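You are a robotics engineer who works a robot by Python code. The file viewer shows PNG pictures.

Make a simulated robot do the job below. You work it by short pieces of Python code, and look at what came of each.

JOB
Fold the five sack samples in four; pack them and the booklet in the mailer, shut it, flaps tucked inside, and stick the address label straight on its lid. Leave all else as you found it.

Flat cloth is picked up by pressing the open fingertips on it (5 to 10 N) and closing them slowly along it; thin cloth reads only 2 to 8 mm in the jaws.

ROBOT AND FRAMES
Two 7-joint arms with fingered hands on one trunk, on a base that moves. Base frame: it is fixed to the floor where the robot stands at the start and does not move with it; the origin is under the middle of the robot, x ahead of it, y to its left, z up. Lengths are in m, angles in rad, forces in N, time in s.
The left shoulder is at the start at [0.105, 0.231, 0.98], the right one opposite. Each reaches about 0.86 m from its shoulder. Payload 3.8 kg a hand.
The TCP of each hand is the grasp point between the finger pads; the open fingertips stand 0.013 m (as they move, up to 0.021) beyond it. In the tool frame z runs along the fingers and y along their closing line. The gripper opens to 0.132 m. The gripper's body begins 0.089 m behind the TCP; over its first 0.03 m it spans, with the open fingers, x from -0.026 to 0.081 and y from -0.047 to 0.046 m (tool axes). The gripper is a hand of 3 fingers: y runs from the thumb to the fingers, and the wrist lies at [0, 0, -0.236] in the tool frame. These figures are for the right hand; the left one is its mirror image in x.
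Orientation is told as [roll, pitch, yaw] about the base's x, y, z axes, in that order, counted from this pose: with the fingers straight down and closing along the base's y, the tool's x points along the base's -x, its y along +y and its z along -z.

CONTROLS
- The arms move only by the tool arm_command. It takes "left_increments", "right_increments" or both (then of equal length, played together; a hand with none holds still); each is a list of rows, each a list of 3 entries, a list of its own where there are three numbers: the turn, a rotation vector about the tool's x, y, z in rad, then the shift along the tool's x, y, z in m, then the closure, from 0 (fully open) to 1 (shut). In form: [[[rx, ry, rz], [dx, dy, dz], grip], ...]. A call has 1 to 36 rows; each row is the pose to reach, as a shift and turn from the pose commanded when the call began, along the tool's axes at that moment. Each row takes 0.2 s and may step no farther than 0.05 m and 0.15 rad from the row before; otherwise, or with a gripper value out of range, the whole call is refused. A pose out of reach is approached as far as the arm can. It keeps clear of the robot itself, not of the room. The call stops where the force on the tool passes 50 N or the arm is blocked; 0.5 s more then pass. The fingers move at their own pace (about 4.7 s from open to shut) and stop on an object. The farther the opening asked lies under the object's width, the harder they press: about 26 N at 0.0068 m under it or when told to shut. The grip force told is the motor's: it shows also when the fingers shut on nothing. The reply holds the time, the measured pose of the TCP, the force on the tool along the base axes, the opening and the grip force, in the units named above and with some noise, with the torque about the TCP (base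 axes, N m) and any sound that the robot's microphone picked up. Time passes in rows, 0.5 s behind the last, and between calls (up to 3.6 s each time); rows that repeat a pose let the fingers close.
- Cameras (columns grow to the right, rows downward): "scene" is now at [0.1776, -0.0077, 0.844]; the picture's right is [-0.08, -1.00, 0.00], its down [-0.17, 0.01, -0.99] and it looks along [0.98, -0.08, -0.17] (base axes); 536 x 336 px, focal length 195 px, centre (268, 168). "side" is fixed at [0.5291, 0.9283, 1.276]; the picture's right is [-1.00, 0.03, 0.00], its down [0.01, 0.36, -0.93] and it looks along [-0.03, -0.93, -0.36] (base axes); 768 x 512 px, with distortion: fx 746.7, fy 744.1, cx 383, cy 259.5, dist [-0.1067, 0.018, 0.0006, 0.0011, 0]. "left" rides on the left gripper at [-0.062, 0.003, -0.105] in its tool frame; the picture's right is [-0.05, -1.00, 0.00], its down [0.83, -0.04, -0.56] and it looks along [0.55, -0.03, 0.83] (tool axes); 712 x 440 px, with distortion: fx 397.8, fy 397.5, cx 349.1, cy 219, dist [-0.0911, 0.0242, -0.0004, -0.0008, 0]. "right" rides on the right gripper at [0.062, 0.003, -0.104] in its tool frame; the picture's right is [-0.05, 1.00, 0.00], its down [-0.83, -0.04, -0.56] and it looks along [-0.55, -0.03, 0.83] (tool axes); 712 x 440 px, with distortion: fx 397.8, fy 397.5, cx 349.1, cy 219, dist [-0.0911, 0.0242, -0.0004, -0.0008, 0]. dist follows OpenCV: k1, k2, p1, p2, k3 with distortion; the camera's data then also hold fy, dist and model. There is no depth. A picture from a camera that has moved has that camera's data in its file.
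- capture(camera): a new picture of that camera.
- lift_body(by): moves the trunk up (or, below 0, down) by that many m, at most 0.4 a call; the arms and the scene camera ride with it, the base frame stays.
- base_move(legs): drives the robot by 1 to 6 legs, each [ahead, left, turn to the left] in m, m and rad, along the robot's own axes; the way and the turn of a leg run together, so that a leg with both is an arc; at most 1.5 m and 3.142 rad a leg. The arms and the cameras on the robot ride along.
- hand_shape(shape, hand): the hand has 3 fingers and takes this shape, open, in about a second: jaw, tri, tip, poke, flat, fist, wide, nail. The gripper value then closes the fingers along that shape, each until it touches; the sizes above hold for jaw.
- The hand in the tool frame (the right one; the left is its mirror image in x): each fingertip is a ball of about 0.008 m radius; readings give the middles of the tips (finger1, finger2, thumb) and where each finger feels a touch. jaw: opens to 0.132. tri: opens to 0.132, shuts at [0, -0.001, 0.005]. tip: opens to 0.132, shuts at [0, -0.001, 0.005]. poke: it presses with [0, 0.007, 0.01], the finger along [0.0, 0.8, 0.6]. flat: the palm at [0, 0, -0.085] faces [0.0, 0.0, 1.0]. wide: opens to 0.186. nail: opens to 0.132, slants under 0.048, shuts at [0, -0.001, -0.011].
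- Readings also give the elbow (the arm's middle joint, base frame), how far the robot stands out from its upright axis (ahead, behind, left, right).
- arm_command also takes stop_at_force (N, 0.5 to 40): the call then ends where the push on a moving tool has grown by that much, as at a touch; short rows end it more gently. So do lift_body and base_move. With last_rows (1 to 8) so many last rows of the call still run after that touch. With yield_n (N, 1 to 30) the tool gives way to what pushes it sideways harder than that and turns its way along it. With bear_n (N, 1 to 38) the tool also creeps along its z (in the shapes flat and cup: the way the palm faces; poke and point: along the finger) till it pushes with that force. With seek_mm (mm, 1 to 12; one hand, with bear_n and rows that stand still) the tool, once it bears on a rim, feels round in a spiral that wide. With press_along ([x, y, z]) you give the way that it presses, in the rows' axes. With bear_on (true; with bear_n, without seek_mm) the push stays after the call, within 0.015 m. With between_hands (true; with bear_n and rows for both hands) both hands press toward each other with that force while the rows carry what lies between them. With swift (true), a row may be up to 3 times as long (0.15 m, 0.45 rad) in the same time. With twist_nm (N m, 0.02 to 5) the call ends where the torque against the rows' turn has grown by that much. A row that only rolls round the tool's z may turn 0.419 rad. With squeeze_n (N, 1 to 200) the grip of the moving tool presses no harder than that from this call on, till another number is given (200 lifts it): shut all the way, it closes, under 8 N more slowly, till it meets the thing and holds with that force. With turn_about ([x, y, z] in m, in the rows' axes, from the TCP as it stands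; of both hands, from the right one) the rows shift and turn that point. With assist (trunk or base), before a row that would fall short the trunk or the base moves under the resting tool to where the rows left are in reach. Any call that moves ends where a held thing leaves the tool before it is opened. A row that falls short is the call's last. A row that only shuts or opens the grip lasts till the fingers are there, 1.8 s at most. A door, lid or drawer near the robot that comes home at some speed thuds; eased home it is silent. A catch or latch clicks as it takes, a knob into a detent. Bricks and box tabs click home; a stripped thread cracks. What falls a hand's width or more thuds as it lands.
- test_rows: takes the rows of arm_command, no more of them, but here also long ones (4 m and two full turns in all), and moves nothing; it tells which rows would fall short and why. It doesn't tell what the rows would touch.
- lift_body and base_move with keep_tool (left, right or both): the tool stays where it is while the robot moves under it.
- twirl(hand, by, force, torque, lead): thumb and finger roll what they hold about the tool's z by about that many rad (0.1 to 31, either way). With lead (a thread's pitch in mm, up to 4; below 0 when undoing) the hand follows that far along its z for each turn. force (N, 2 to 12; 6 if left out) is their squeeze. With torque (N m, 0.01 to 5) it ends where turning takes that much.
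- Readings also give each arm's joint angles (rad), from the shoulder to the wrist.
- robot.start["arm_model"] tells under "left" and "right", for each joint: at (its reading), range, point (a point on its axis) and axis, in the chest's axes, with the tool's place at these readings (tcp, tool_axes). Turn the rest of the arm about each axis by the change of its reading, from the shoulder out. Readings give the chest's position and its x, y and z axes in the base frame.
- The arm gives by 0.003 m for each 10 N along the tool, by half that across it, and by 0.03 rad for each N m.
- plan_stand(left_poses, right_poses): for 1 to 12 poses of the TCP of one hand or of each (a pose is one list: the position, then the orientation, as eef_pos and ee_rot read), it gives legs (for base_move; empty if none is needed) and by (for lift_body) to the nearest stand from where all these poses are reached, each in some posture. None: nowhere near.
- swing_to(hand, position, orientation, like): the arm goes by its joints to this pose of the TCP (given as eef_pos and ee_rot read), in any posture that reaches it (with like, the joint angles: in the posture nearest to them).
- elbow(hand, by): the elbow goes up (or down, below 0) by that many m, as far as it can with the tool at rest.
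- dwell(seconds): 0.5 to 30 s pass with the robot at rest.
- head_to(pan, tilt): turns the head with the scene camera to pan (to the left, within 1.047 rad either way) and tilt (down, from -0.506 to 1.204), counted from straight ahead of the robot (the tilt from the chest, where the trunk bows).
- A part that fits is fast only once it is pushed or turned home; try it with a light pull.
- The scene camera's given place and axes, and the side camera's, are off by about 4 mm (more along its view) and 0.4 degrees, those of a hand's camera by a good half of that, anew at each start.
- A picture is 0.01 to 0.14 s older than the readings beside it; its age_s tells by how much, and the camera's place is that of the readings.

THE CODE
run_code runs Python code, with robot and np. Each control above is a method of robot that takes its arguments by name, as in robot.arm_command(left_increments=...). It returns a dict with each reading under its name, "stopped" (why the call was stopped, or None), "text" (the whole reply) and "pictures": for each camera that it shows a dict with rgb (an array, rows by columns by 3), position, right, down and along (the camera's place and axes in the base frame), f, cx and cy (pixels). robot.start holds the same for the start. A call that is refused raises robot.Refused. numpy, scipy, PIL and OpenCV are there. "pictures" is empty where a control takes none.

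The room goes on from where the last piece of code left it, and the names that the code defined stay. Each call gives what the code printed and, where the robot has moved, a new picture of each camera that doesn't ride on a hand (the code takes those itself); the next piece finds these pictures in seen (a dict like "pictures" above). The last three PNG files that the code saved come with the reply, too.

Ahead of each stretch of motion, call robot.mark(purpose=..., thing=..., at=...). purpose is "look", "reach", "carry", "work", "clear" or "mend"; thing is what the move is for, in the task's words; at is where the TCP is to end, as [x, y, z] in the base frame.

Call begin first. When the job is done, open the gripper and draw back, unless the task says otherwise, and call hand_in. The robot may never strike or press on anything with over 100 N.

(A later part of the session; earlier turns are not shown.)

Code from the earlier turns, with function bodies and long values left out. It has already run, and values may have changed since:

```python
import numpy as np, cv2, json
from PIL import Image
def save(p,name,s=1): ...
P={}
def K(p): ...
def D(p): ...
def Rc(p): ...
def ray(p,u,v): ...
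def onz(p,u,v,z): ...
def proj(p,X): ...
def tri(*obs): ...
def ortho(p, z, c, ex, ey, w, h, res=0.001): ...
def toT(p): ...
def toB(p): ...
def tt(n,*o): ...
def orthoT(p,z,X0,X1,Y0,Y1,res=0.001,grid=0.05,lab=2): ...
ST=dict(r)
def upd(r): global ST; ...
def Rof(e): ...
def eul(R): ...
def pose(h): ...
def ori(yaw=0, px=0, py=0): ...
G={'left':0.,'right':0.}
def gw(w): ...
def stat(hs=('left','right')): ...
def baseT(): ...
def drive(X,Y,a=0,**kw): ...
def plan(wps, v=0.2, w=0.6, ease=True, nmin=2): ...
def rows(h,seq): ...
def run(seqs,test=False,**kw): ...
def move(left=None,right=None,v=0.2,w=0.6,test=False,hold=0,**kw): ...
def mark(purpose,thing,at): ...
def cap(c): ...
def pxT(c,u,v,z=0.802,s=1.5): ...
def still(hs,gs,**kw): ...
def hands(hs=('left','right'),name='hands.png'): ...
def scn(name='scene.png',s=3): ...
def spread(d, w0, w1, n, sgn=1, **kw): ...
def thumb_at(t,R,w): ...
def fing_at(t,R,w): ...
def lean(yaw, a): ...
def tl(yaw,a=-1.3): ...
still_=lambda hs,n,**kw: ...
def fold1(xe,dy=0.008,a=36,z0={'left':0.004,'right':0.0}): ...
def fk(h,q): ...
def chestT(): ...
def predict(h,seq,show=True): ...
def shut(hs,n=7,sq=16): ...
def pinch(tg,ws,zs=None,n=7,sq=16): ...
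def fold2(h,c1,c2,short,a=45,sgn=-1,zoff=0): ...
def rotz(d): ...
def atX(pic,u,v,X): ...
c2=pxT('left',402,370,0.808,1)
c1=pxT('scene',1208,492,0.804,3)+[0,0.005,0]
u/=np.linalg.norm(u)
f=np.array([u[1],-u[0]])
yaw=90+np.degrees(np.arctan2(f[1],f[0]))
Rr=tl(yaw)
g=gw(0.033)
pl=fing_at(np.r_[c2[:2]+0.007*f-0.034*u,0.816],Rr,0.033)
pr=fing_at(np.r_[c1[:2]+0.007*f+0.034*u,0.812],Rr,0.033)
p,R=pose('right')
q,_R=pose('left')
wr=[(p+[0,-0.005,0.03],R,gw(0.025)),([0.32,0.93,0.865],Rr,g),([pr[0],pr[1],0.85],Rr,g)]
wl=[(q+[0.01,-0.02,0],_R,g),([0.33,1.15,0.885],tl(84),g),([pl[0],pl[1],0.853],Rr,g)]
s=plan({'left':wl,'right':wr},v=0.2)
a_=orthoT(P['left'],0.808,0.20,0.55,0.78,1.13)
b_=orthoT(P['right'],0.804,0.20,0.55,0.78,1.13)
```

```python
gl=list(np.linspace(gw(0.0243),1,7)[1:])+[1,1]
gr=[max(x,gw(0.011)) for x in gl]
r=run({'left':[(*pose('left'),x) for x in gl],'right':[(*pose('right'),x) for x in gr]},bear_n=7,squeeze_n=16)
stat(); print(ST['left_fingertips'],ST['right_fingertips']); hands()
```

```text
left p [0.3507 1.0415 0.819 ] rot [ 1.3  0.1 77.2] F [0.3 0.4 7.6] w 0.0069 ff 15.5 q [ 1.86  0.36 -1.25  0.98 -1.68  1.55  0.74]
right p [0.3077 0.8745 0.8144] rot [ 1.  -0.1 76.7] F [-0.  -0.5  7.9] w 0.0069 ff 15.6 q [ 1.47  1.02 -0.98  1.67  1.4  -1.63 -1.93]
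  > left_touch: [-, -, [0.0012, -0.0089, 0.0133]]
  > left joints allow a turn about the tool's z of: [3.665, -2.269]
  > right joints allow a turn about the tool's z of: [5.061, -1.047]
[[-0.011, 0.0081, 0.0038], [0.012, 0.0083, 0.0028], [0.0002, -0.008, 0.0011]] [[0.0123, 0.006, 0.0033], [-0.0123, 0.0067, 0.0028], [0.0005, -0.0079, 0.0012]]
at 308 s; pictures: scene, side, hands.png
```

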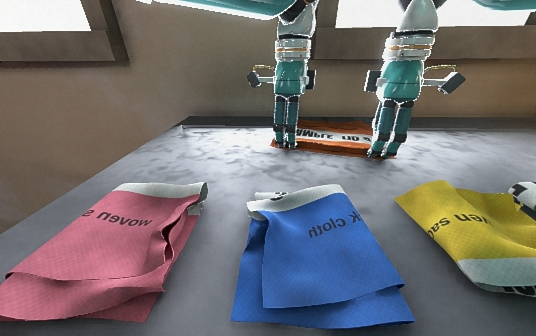

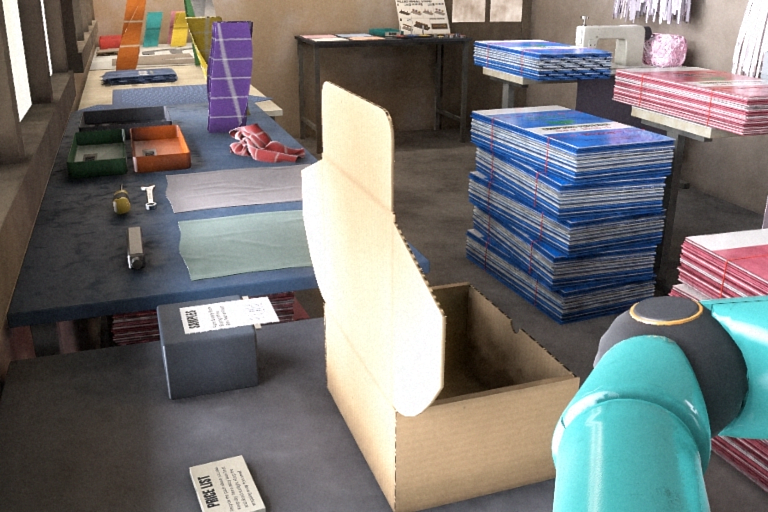

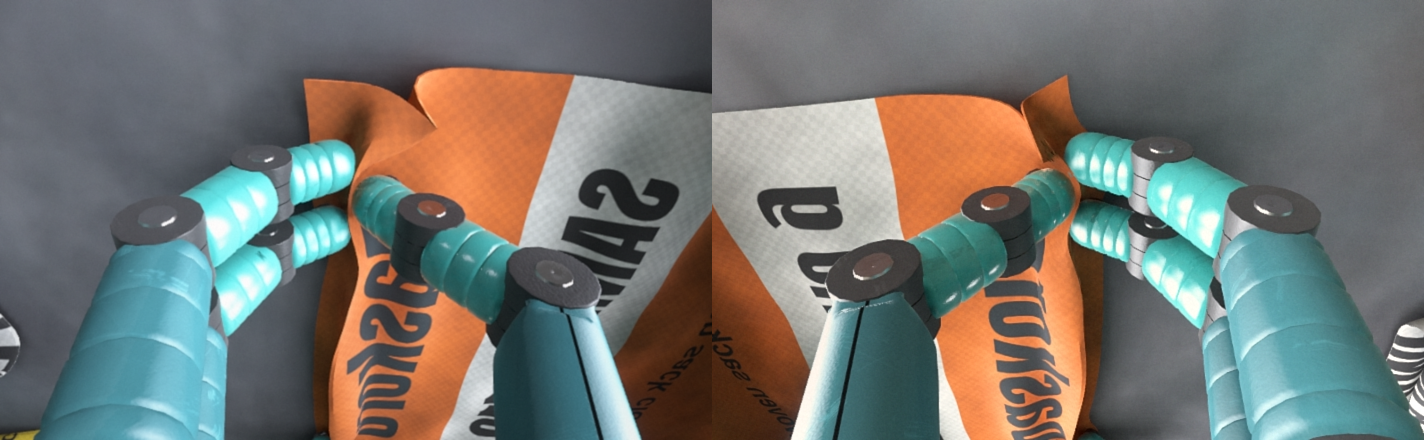

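```python
Yl,Yr=1.126,0.954
pl,_R=pose('left'); pr,_R=pose('right')
wl=[(pl+[0,0.004,0.035],tl(77),1),([0.30,1.095,0.98],lean(85,8),1),([0.228,Yl,1.078],lean(90,14),1)]
wr=[(pr+[0,0.004,0.035],tl(77),1),([0.283,0.924,0.976],lean(85,8),1),([0.224,Yr,1.074],lean(90,14),1)]
s=plan({'left':wl,'right':wr},v=[0.1,0.18,0.13]); _=predict('left',s['left']); _=predict('right',s['right'])
print([round(np.linalg.norm(a[0]-b[0]),4) for a,b in zip(s['left'],s['right'])])
mark('work','orange sample',wl[-1][0])
run(s); stat(); hands(); scn()
```

```text
[ 1.87  0.37 -1.24  0.99 -1.67  1.56  0.75] elb [0.164 1.27  1.074] wr [0.356 1.041 1.064] 0.0
[ 1.94  0.53 -1.19  1.25 -1.64  1.64  0.92] elb [0.166 1.313 1.112] wr [0.328 1.063 1.139] 0.0
[ 2.01  0.75 -1.1   1.62 -1.58  1.74  1.2 ] elb [0.154 1.373 1.156] wr [0.258 1.102 1.226] 0.0
[ 2.09  0.85 -1.02  1.8  -1.49  1.83  1.37] elb [0.139 1.398 1.191] wr [0.201 1.121 1.285] 0.0
[ 2.13  0.88 -0.98  1.87 -1.44  1.86  1.45] elb [0.132 1.405 1.206] wr [0.171 1.126 1.307] 0.0
[ 1.48  1.03 -0.97  1.68  1.42 -1.64 -1.93] elb [0.122 0.643 1.045] wr [0.312 0.874 1.059] 0.0001
[ 1.61  1.04 -0.92  1.77  1.47 -1.75 -1.89] elb [0.131 0.649 1.079] wr [0.292 0.895 1.134] 0.0
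[ 1.78  1.02 -0.86  1.88  1.54 -1.87 -1.8 ] elb [0.143 0.667 1.122] wr [0.243 0.931 1.222] 0.0
[ 1.9   1.01 -0.81  1.95  1.64 -1.96 -1.71] elb [0.147 0.682 1.156] wr [0.195 0.949 1.281] 0.0
[ 1.96  1.   -0.78  2.    1.69 -1.99 -1.65] elb [0.147 0.687 1.171] wr [0.167 0.954 1.303] 0.0
[np.float64(0.1725), np.float64(0.1725), np.float64(0.1724), np.float64(0.1721), np.float64(0.1719), np.float64(0.1719), np.float64(0.1719), np.float64(0.1719), np.float64(0.1721), np.float64(0.1722), np.float64(0.1722), np.float64(0.1721)]
left p [0.2285 1.1264 1.0743] rot [-13.7   0.   90. ] F [ 0.4 -0.  -0.7] w 0.006 ff 16.1 q [ 2.23  0.93 -1.12  1.88 -1.38  1.76  1.44]
right p [0.2245 0.9532 1.0711] rot [-13.7   0.   90.1] F [0.2 0.8 0. ] w 0.0045 ff 16.5 q [ 2.14  1.11 -1.04  2.01  1.78 -1.8  -1.69]
  > left joints allow a turn about the tool's z of: [4.363, -1.571]
  > right joints allow a turn about the tool's z of: [4.712, -1.222]
at 311 s; pictures: scene, side, hands.png, scene.png
```

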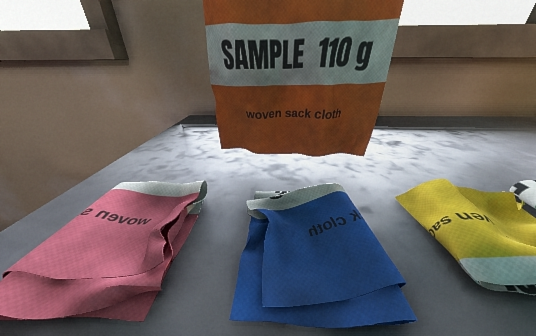

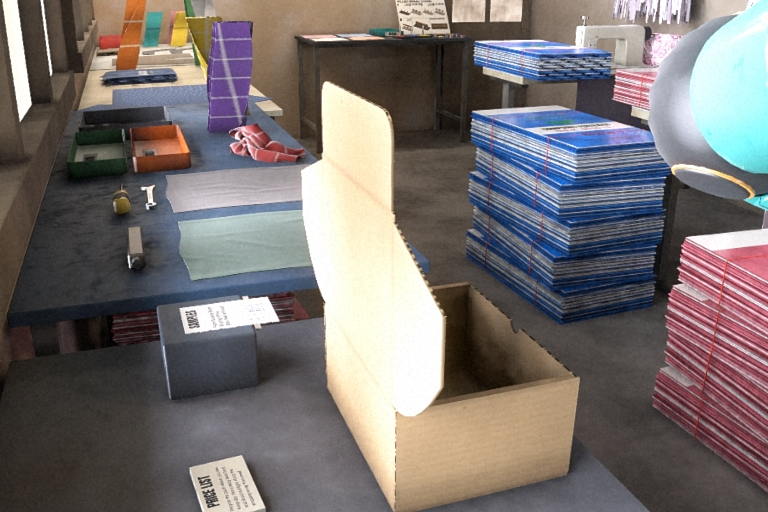

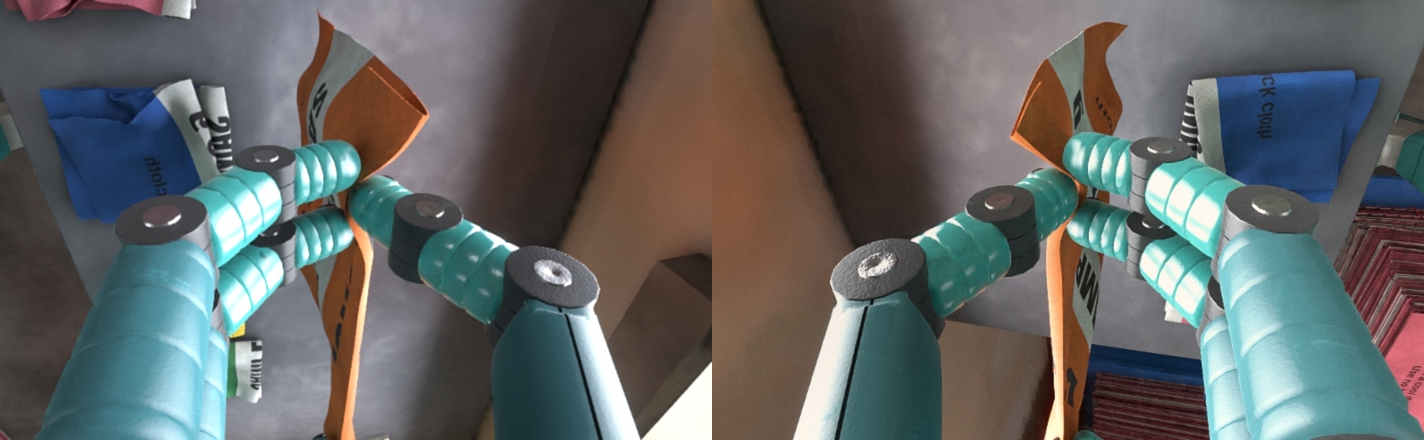

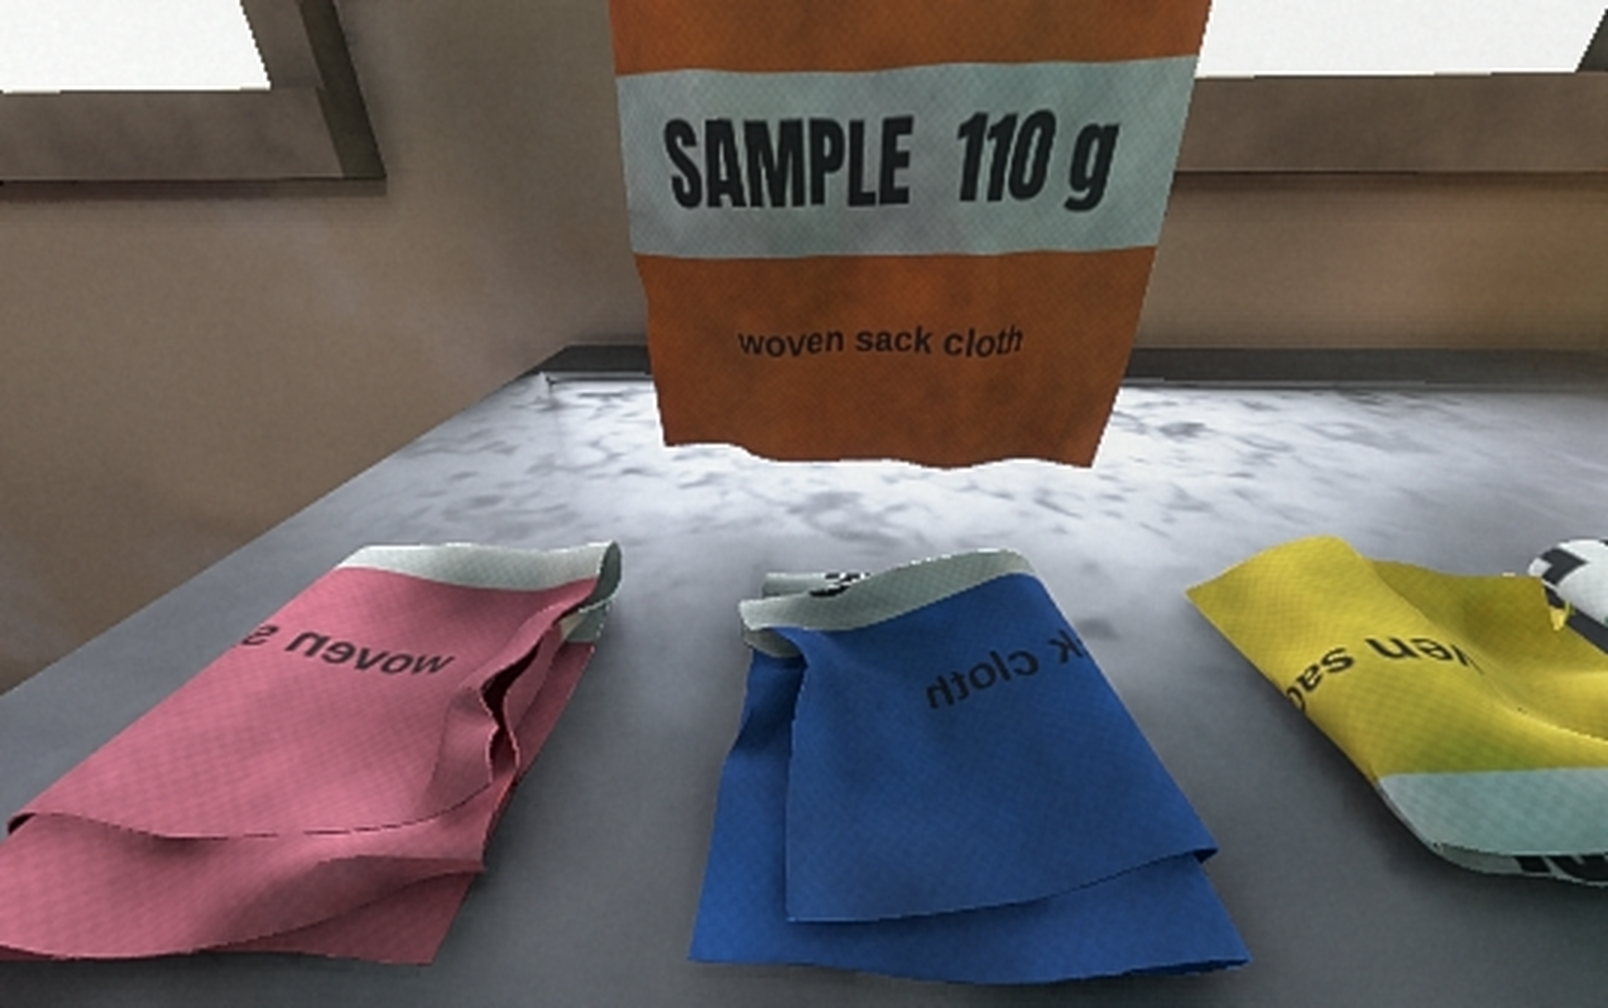

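```python
tt('L',(P['left'],318,10),(P['scene'],666/3,446/3)); tt('R',(P['right'],1127-712,25),(P['scene'],1092/3,467/3))
```

```text
L [0.2615 1.1533 0.8292] [0.0011, 0.0011]
R [0.2276 0.9349 0.8369] [0.0015, 0.0015]
at 311 s; pictures: none, as the robot has not moved
```

```python
pth=[(0.222,1.05,14),(0.25,1.03,12),(0.305,0.998,10),(0.358,0.948,8)]
wl=[([x+0.002,Yl,z+0.004],lean(90,a_),1) for x,z,a_ in pth]
wr=[([x,Yr,z],lean(90,a_),1) for x,z,a_ in pth]
s=plan({'left':wl,'right':wr},v=0.1)
mark('work','orange sample',wl[-1][0])
run(s); stat(); hands(); scn()
a_=orthoT(P['left'],0.808,0.15,0.50,0.86,1.21); b_=orthoT(P['right'],0.804,0.15,0.50,0.86,1.21)
Image.fromarray(np.hstack([a_,b_])).resize((1750,875)).save('o.png')
```

```text
left p [0.3605 1.1258 0.9523] rot [-8.3  0.  90.1] F [ 0.3  0.  -0.7] w 0.006 ff 15.7 q [ 2.03  0.74 -1.25  1.38 -1.58  1.6   1.05]
right p [0.3583 0.9543 0.947 ] rot [-8.2  0.2 90.1] F [ 0.   0.4 -0.1] w 0.0045 ff 16.4 q [ 1.93  0.93 -1.19  1.54  1.54 -1.63 -2.06]
  > left joints allow a turn about the tool's z of: [4.014, -1.92]
  > right joints allow a turn about the tool's z of: [5.061, -0.873]
at 314 s; pictures: scene, side, hands.png, scene.png, o.png
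```

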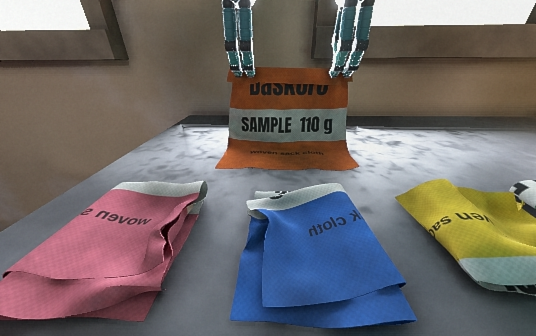

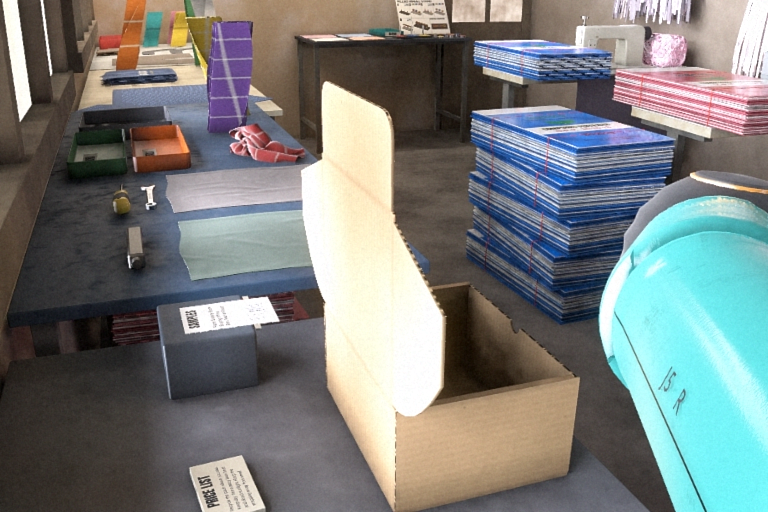

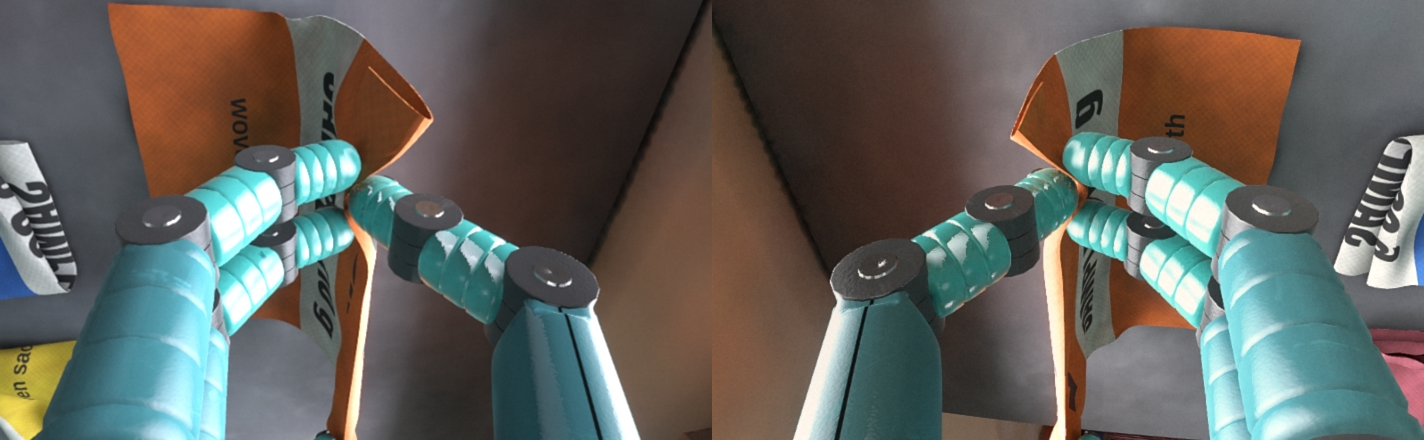

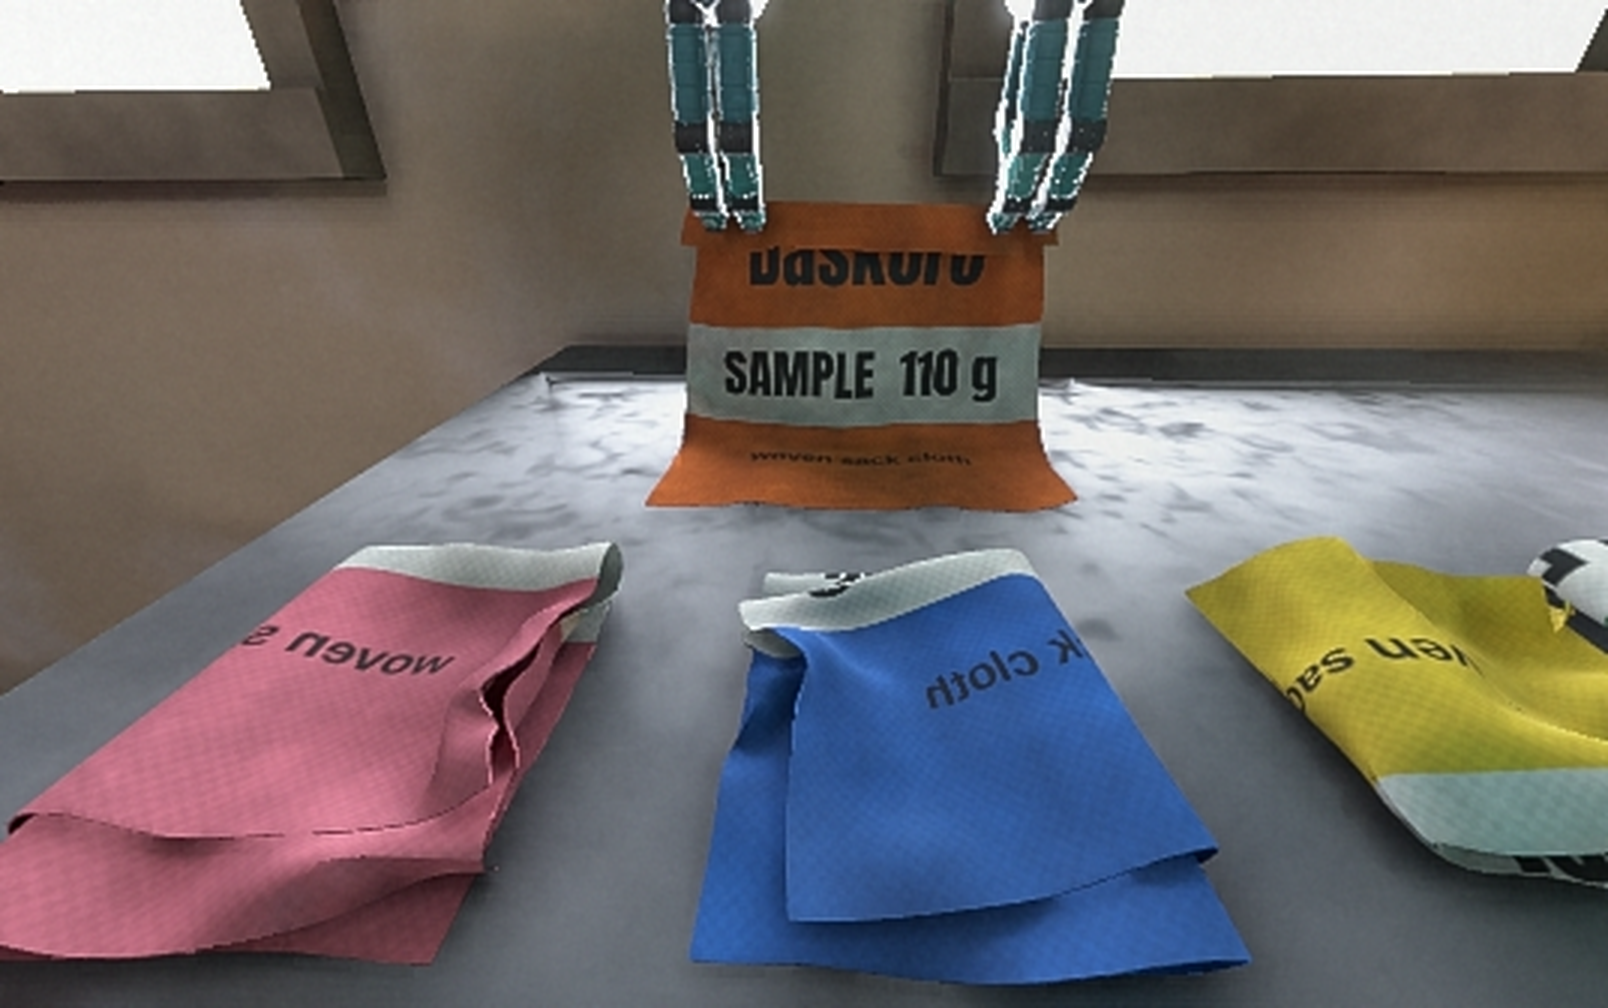

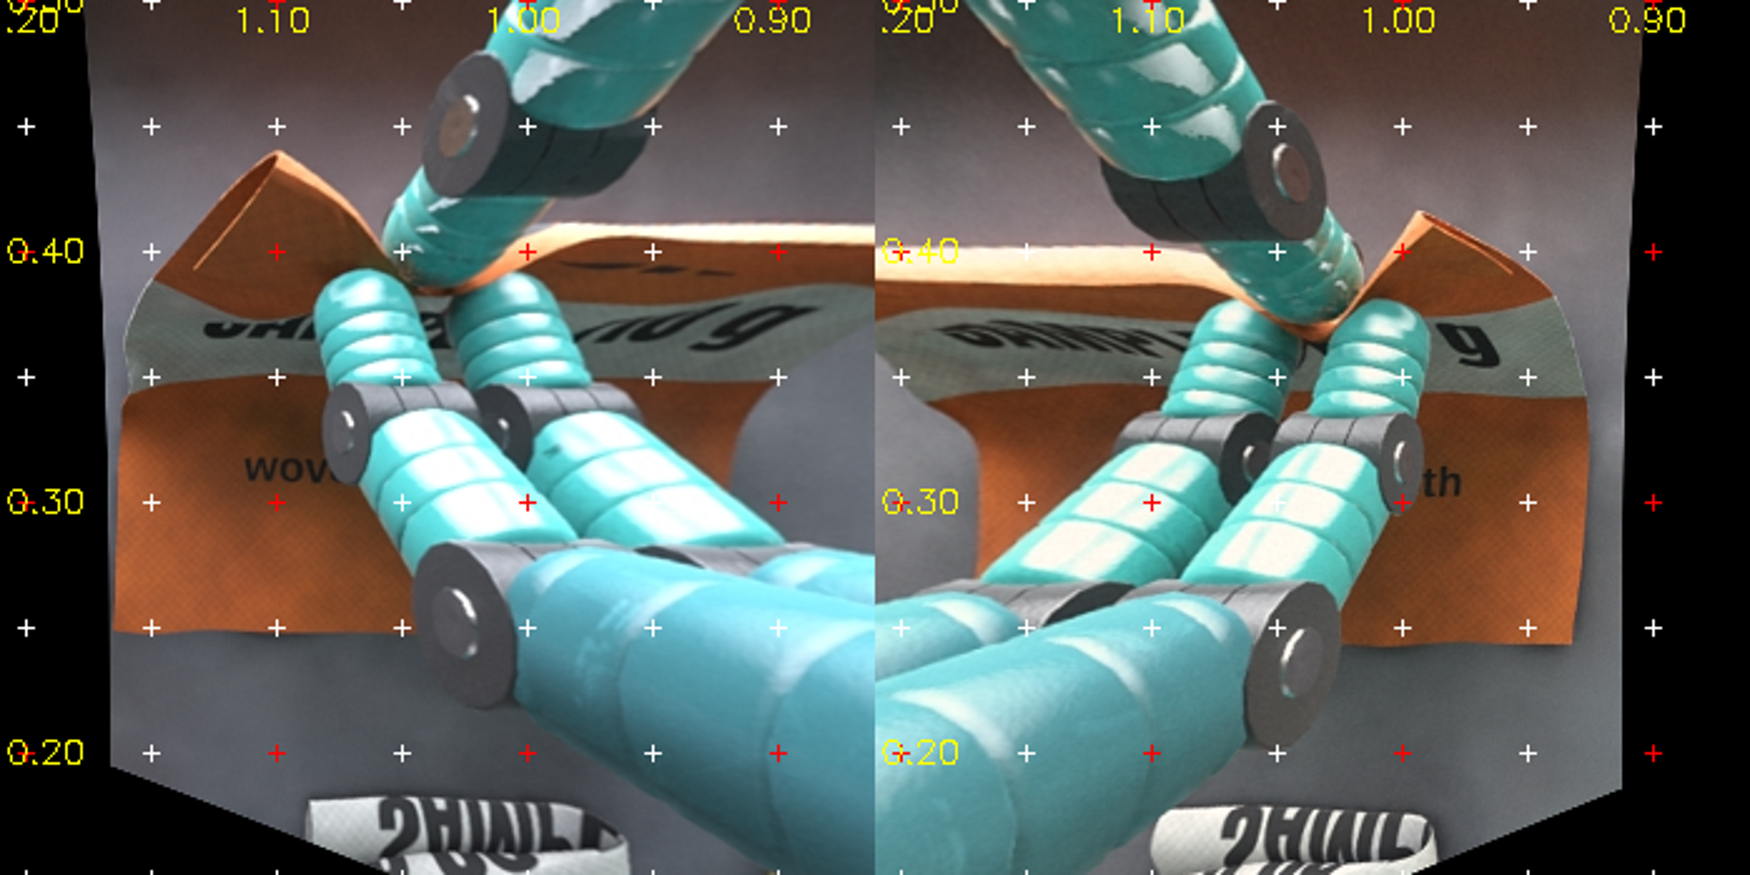

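```python
pth=[(0.361,0.917,8,0.15),(0.332,0.882,6,0.6),(0.297,0.853,3,0.95),(0.277,0.834,0,1),(0.281,0.822,-2,1)]
wl=[([x+0.004,Yl-0.012*k,z+0.0045],lean(90,a_),1) for x,z,a_,k in pth]
wr=[([x,Yr-0.011*k,z],lean(90,a_),1) for x,z,a_,k in pth]
s=plan({'left':wl,'right':wr},v=[0.09,0.09,0.09,0.07,0.04])
mark('work','orange sample',wl[-1][0])
run(s); stat(); hands(); scn()
a_=orthoT(P['left'],0.808,0.15,0.50,0.86,1.21); b_=orthoT(P['right'],0.804,0.15,0.50,0.86,1.21)
Image.fromarray(np.hstack([a_,b_])).resize((1750,875)).save('o.png')
```

```text
left p [0.2851 1.1138 0.8275] rot [ 2.3  0.2 90. ] F [ 0.4 -0.2  2.4] w 0.0063 ff 15.8 q [ 1.82  0.71 -1.31  1.54 -1.58  1.51  1.18]
right p [0.281  0.9434 0.8234] rot [ 2.3 -0.1 89.9] F [ 0.7 -0.2  1.2] w 0.0045 ff 15.9 q [ 1.7   0.96 -1.25  1.73  1.54 -1.52 -1.96]
  > left joints allow a turn about the tool's z of: [4.189, -1.745]
  > right joints allow a turn about the tool's z of: [4.887, -1.047]
at 317 s; pictures: scene, side, hands.png, scene.png, o.png
```

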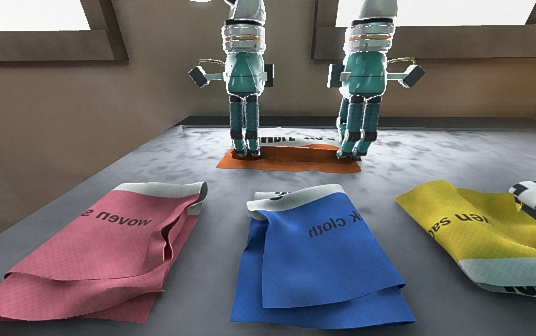

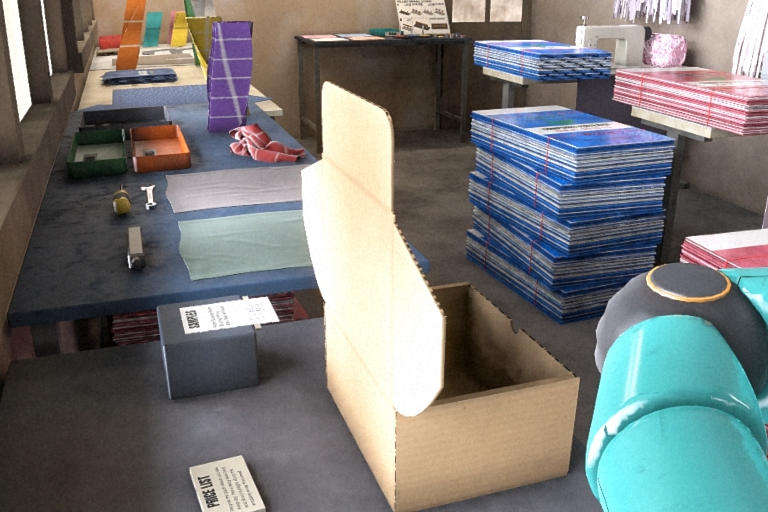

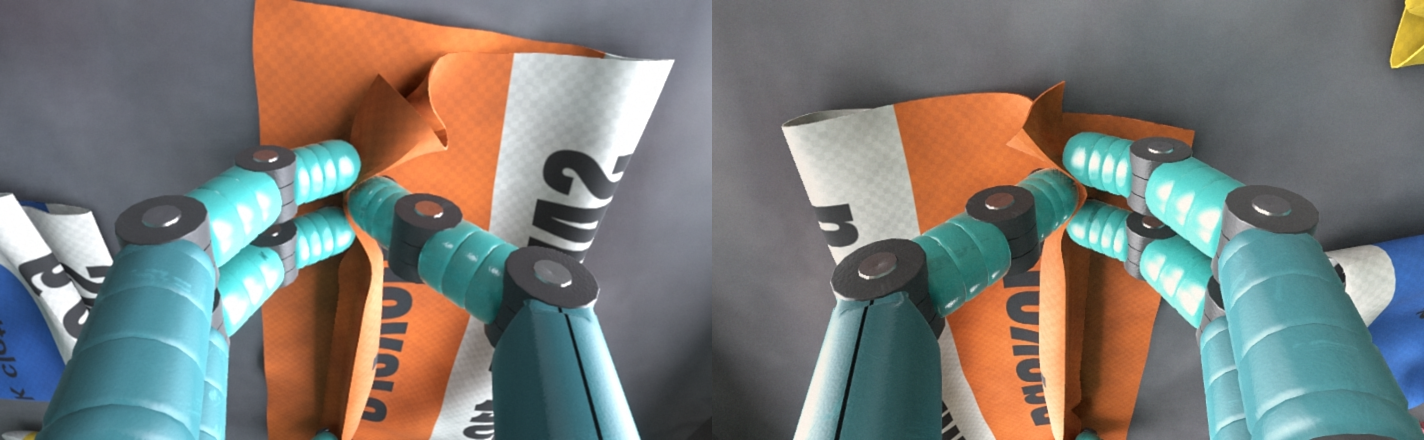

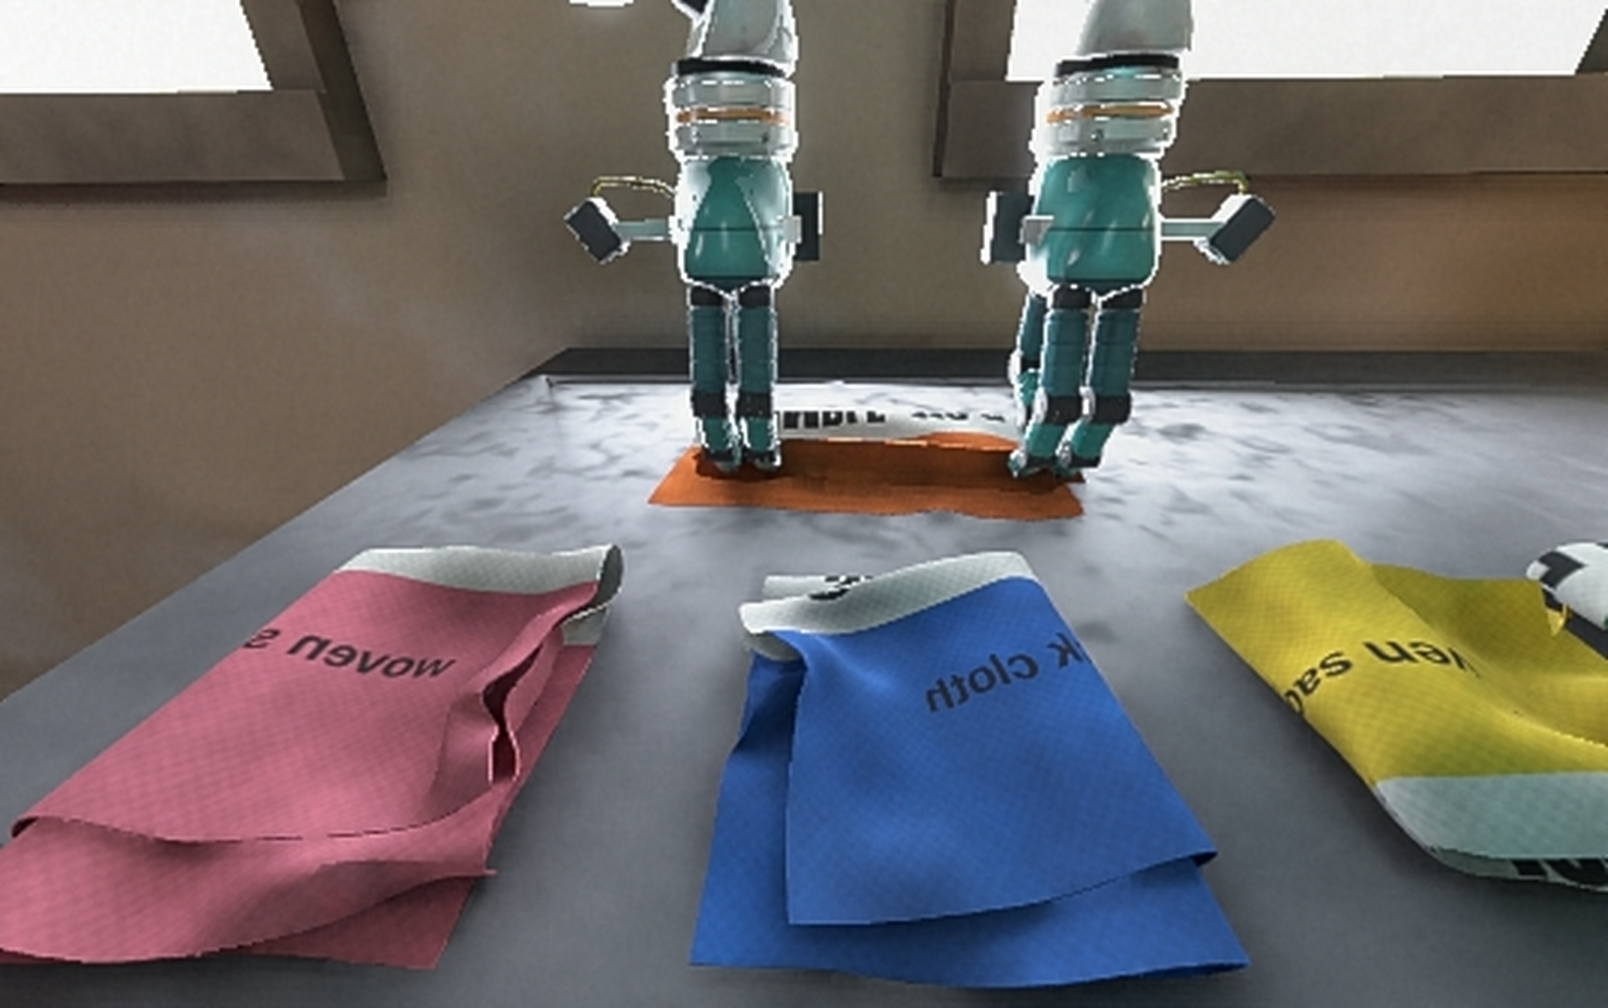

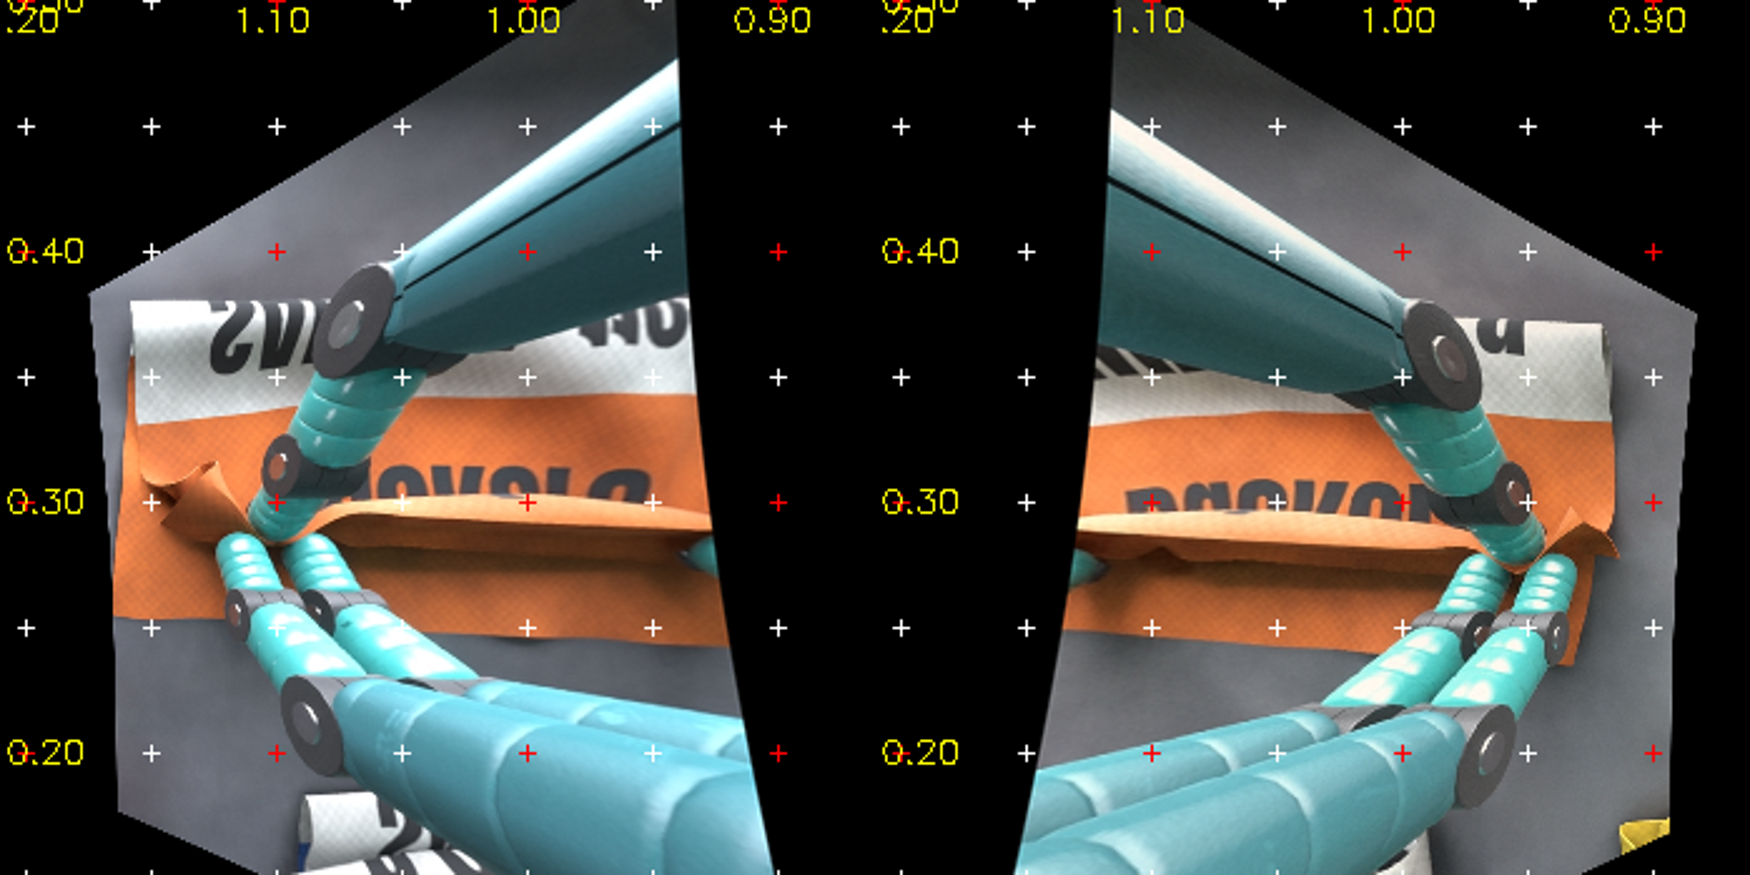

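```python
pl,Rl=pose('left'); pr,Rr=pose('right'); g=gw(0.05)
mark('clear','orange sample',pr+[0,0,0.03])
run({'left':[(pl+[0.002,0,0.002],Rl,1),(pl+[0.002,0,0.002],Rl,g),(pl+[0.002,0,0.012],Rl,g),(pl+[0.002,0,0.026],Rl,g)],
     'right':[(pr+[0,0,0.002],Rr,1),(pr+[0,0,0.002],Rr,g),(pr+[0,0,0.012],Rr,g),(pr+[0,0,0.026],Rr,g)]})
stat(); hands(); scn()
a_=orthoT(P['left'],0.808,0.15,0.50,0.86,1.21); b_=orthoT(P['right'],0.804,0.15,0.50,0.86,1.21)
Image.fromarray(np.hstack([a_,b_])).resize((1750,875)).save('o.png')
```

```text
left p [0.2864 1.1137 0.8532] rot [ 2.3  0.2 89.9] F [ 0.2 -0.3 -0.6] w 0.0495 ff 0.1 q [ 1.86  0.72 -1.29  1.54 -1.55  1.55  1.18]
right p [0.2803 0.9433 0.8488] rot [ 2.3 -0.1 90. ] F [-0.2  0.1  0.1] w 0.0492 ff 0.1 q [ 1.75  0.98 -1.24  1.74  1.58 -1.55 -1.96]
  > left joints allow a turn about the tool's z of: [4.189, -1.745]
  > right joints allow a turn about the tool's z of: [4.887, -1.047]
at 319 s; pictures: scene, side, hands.png, scene.png, o.png
```

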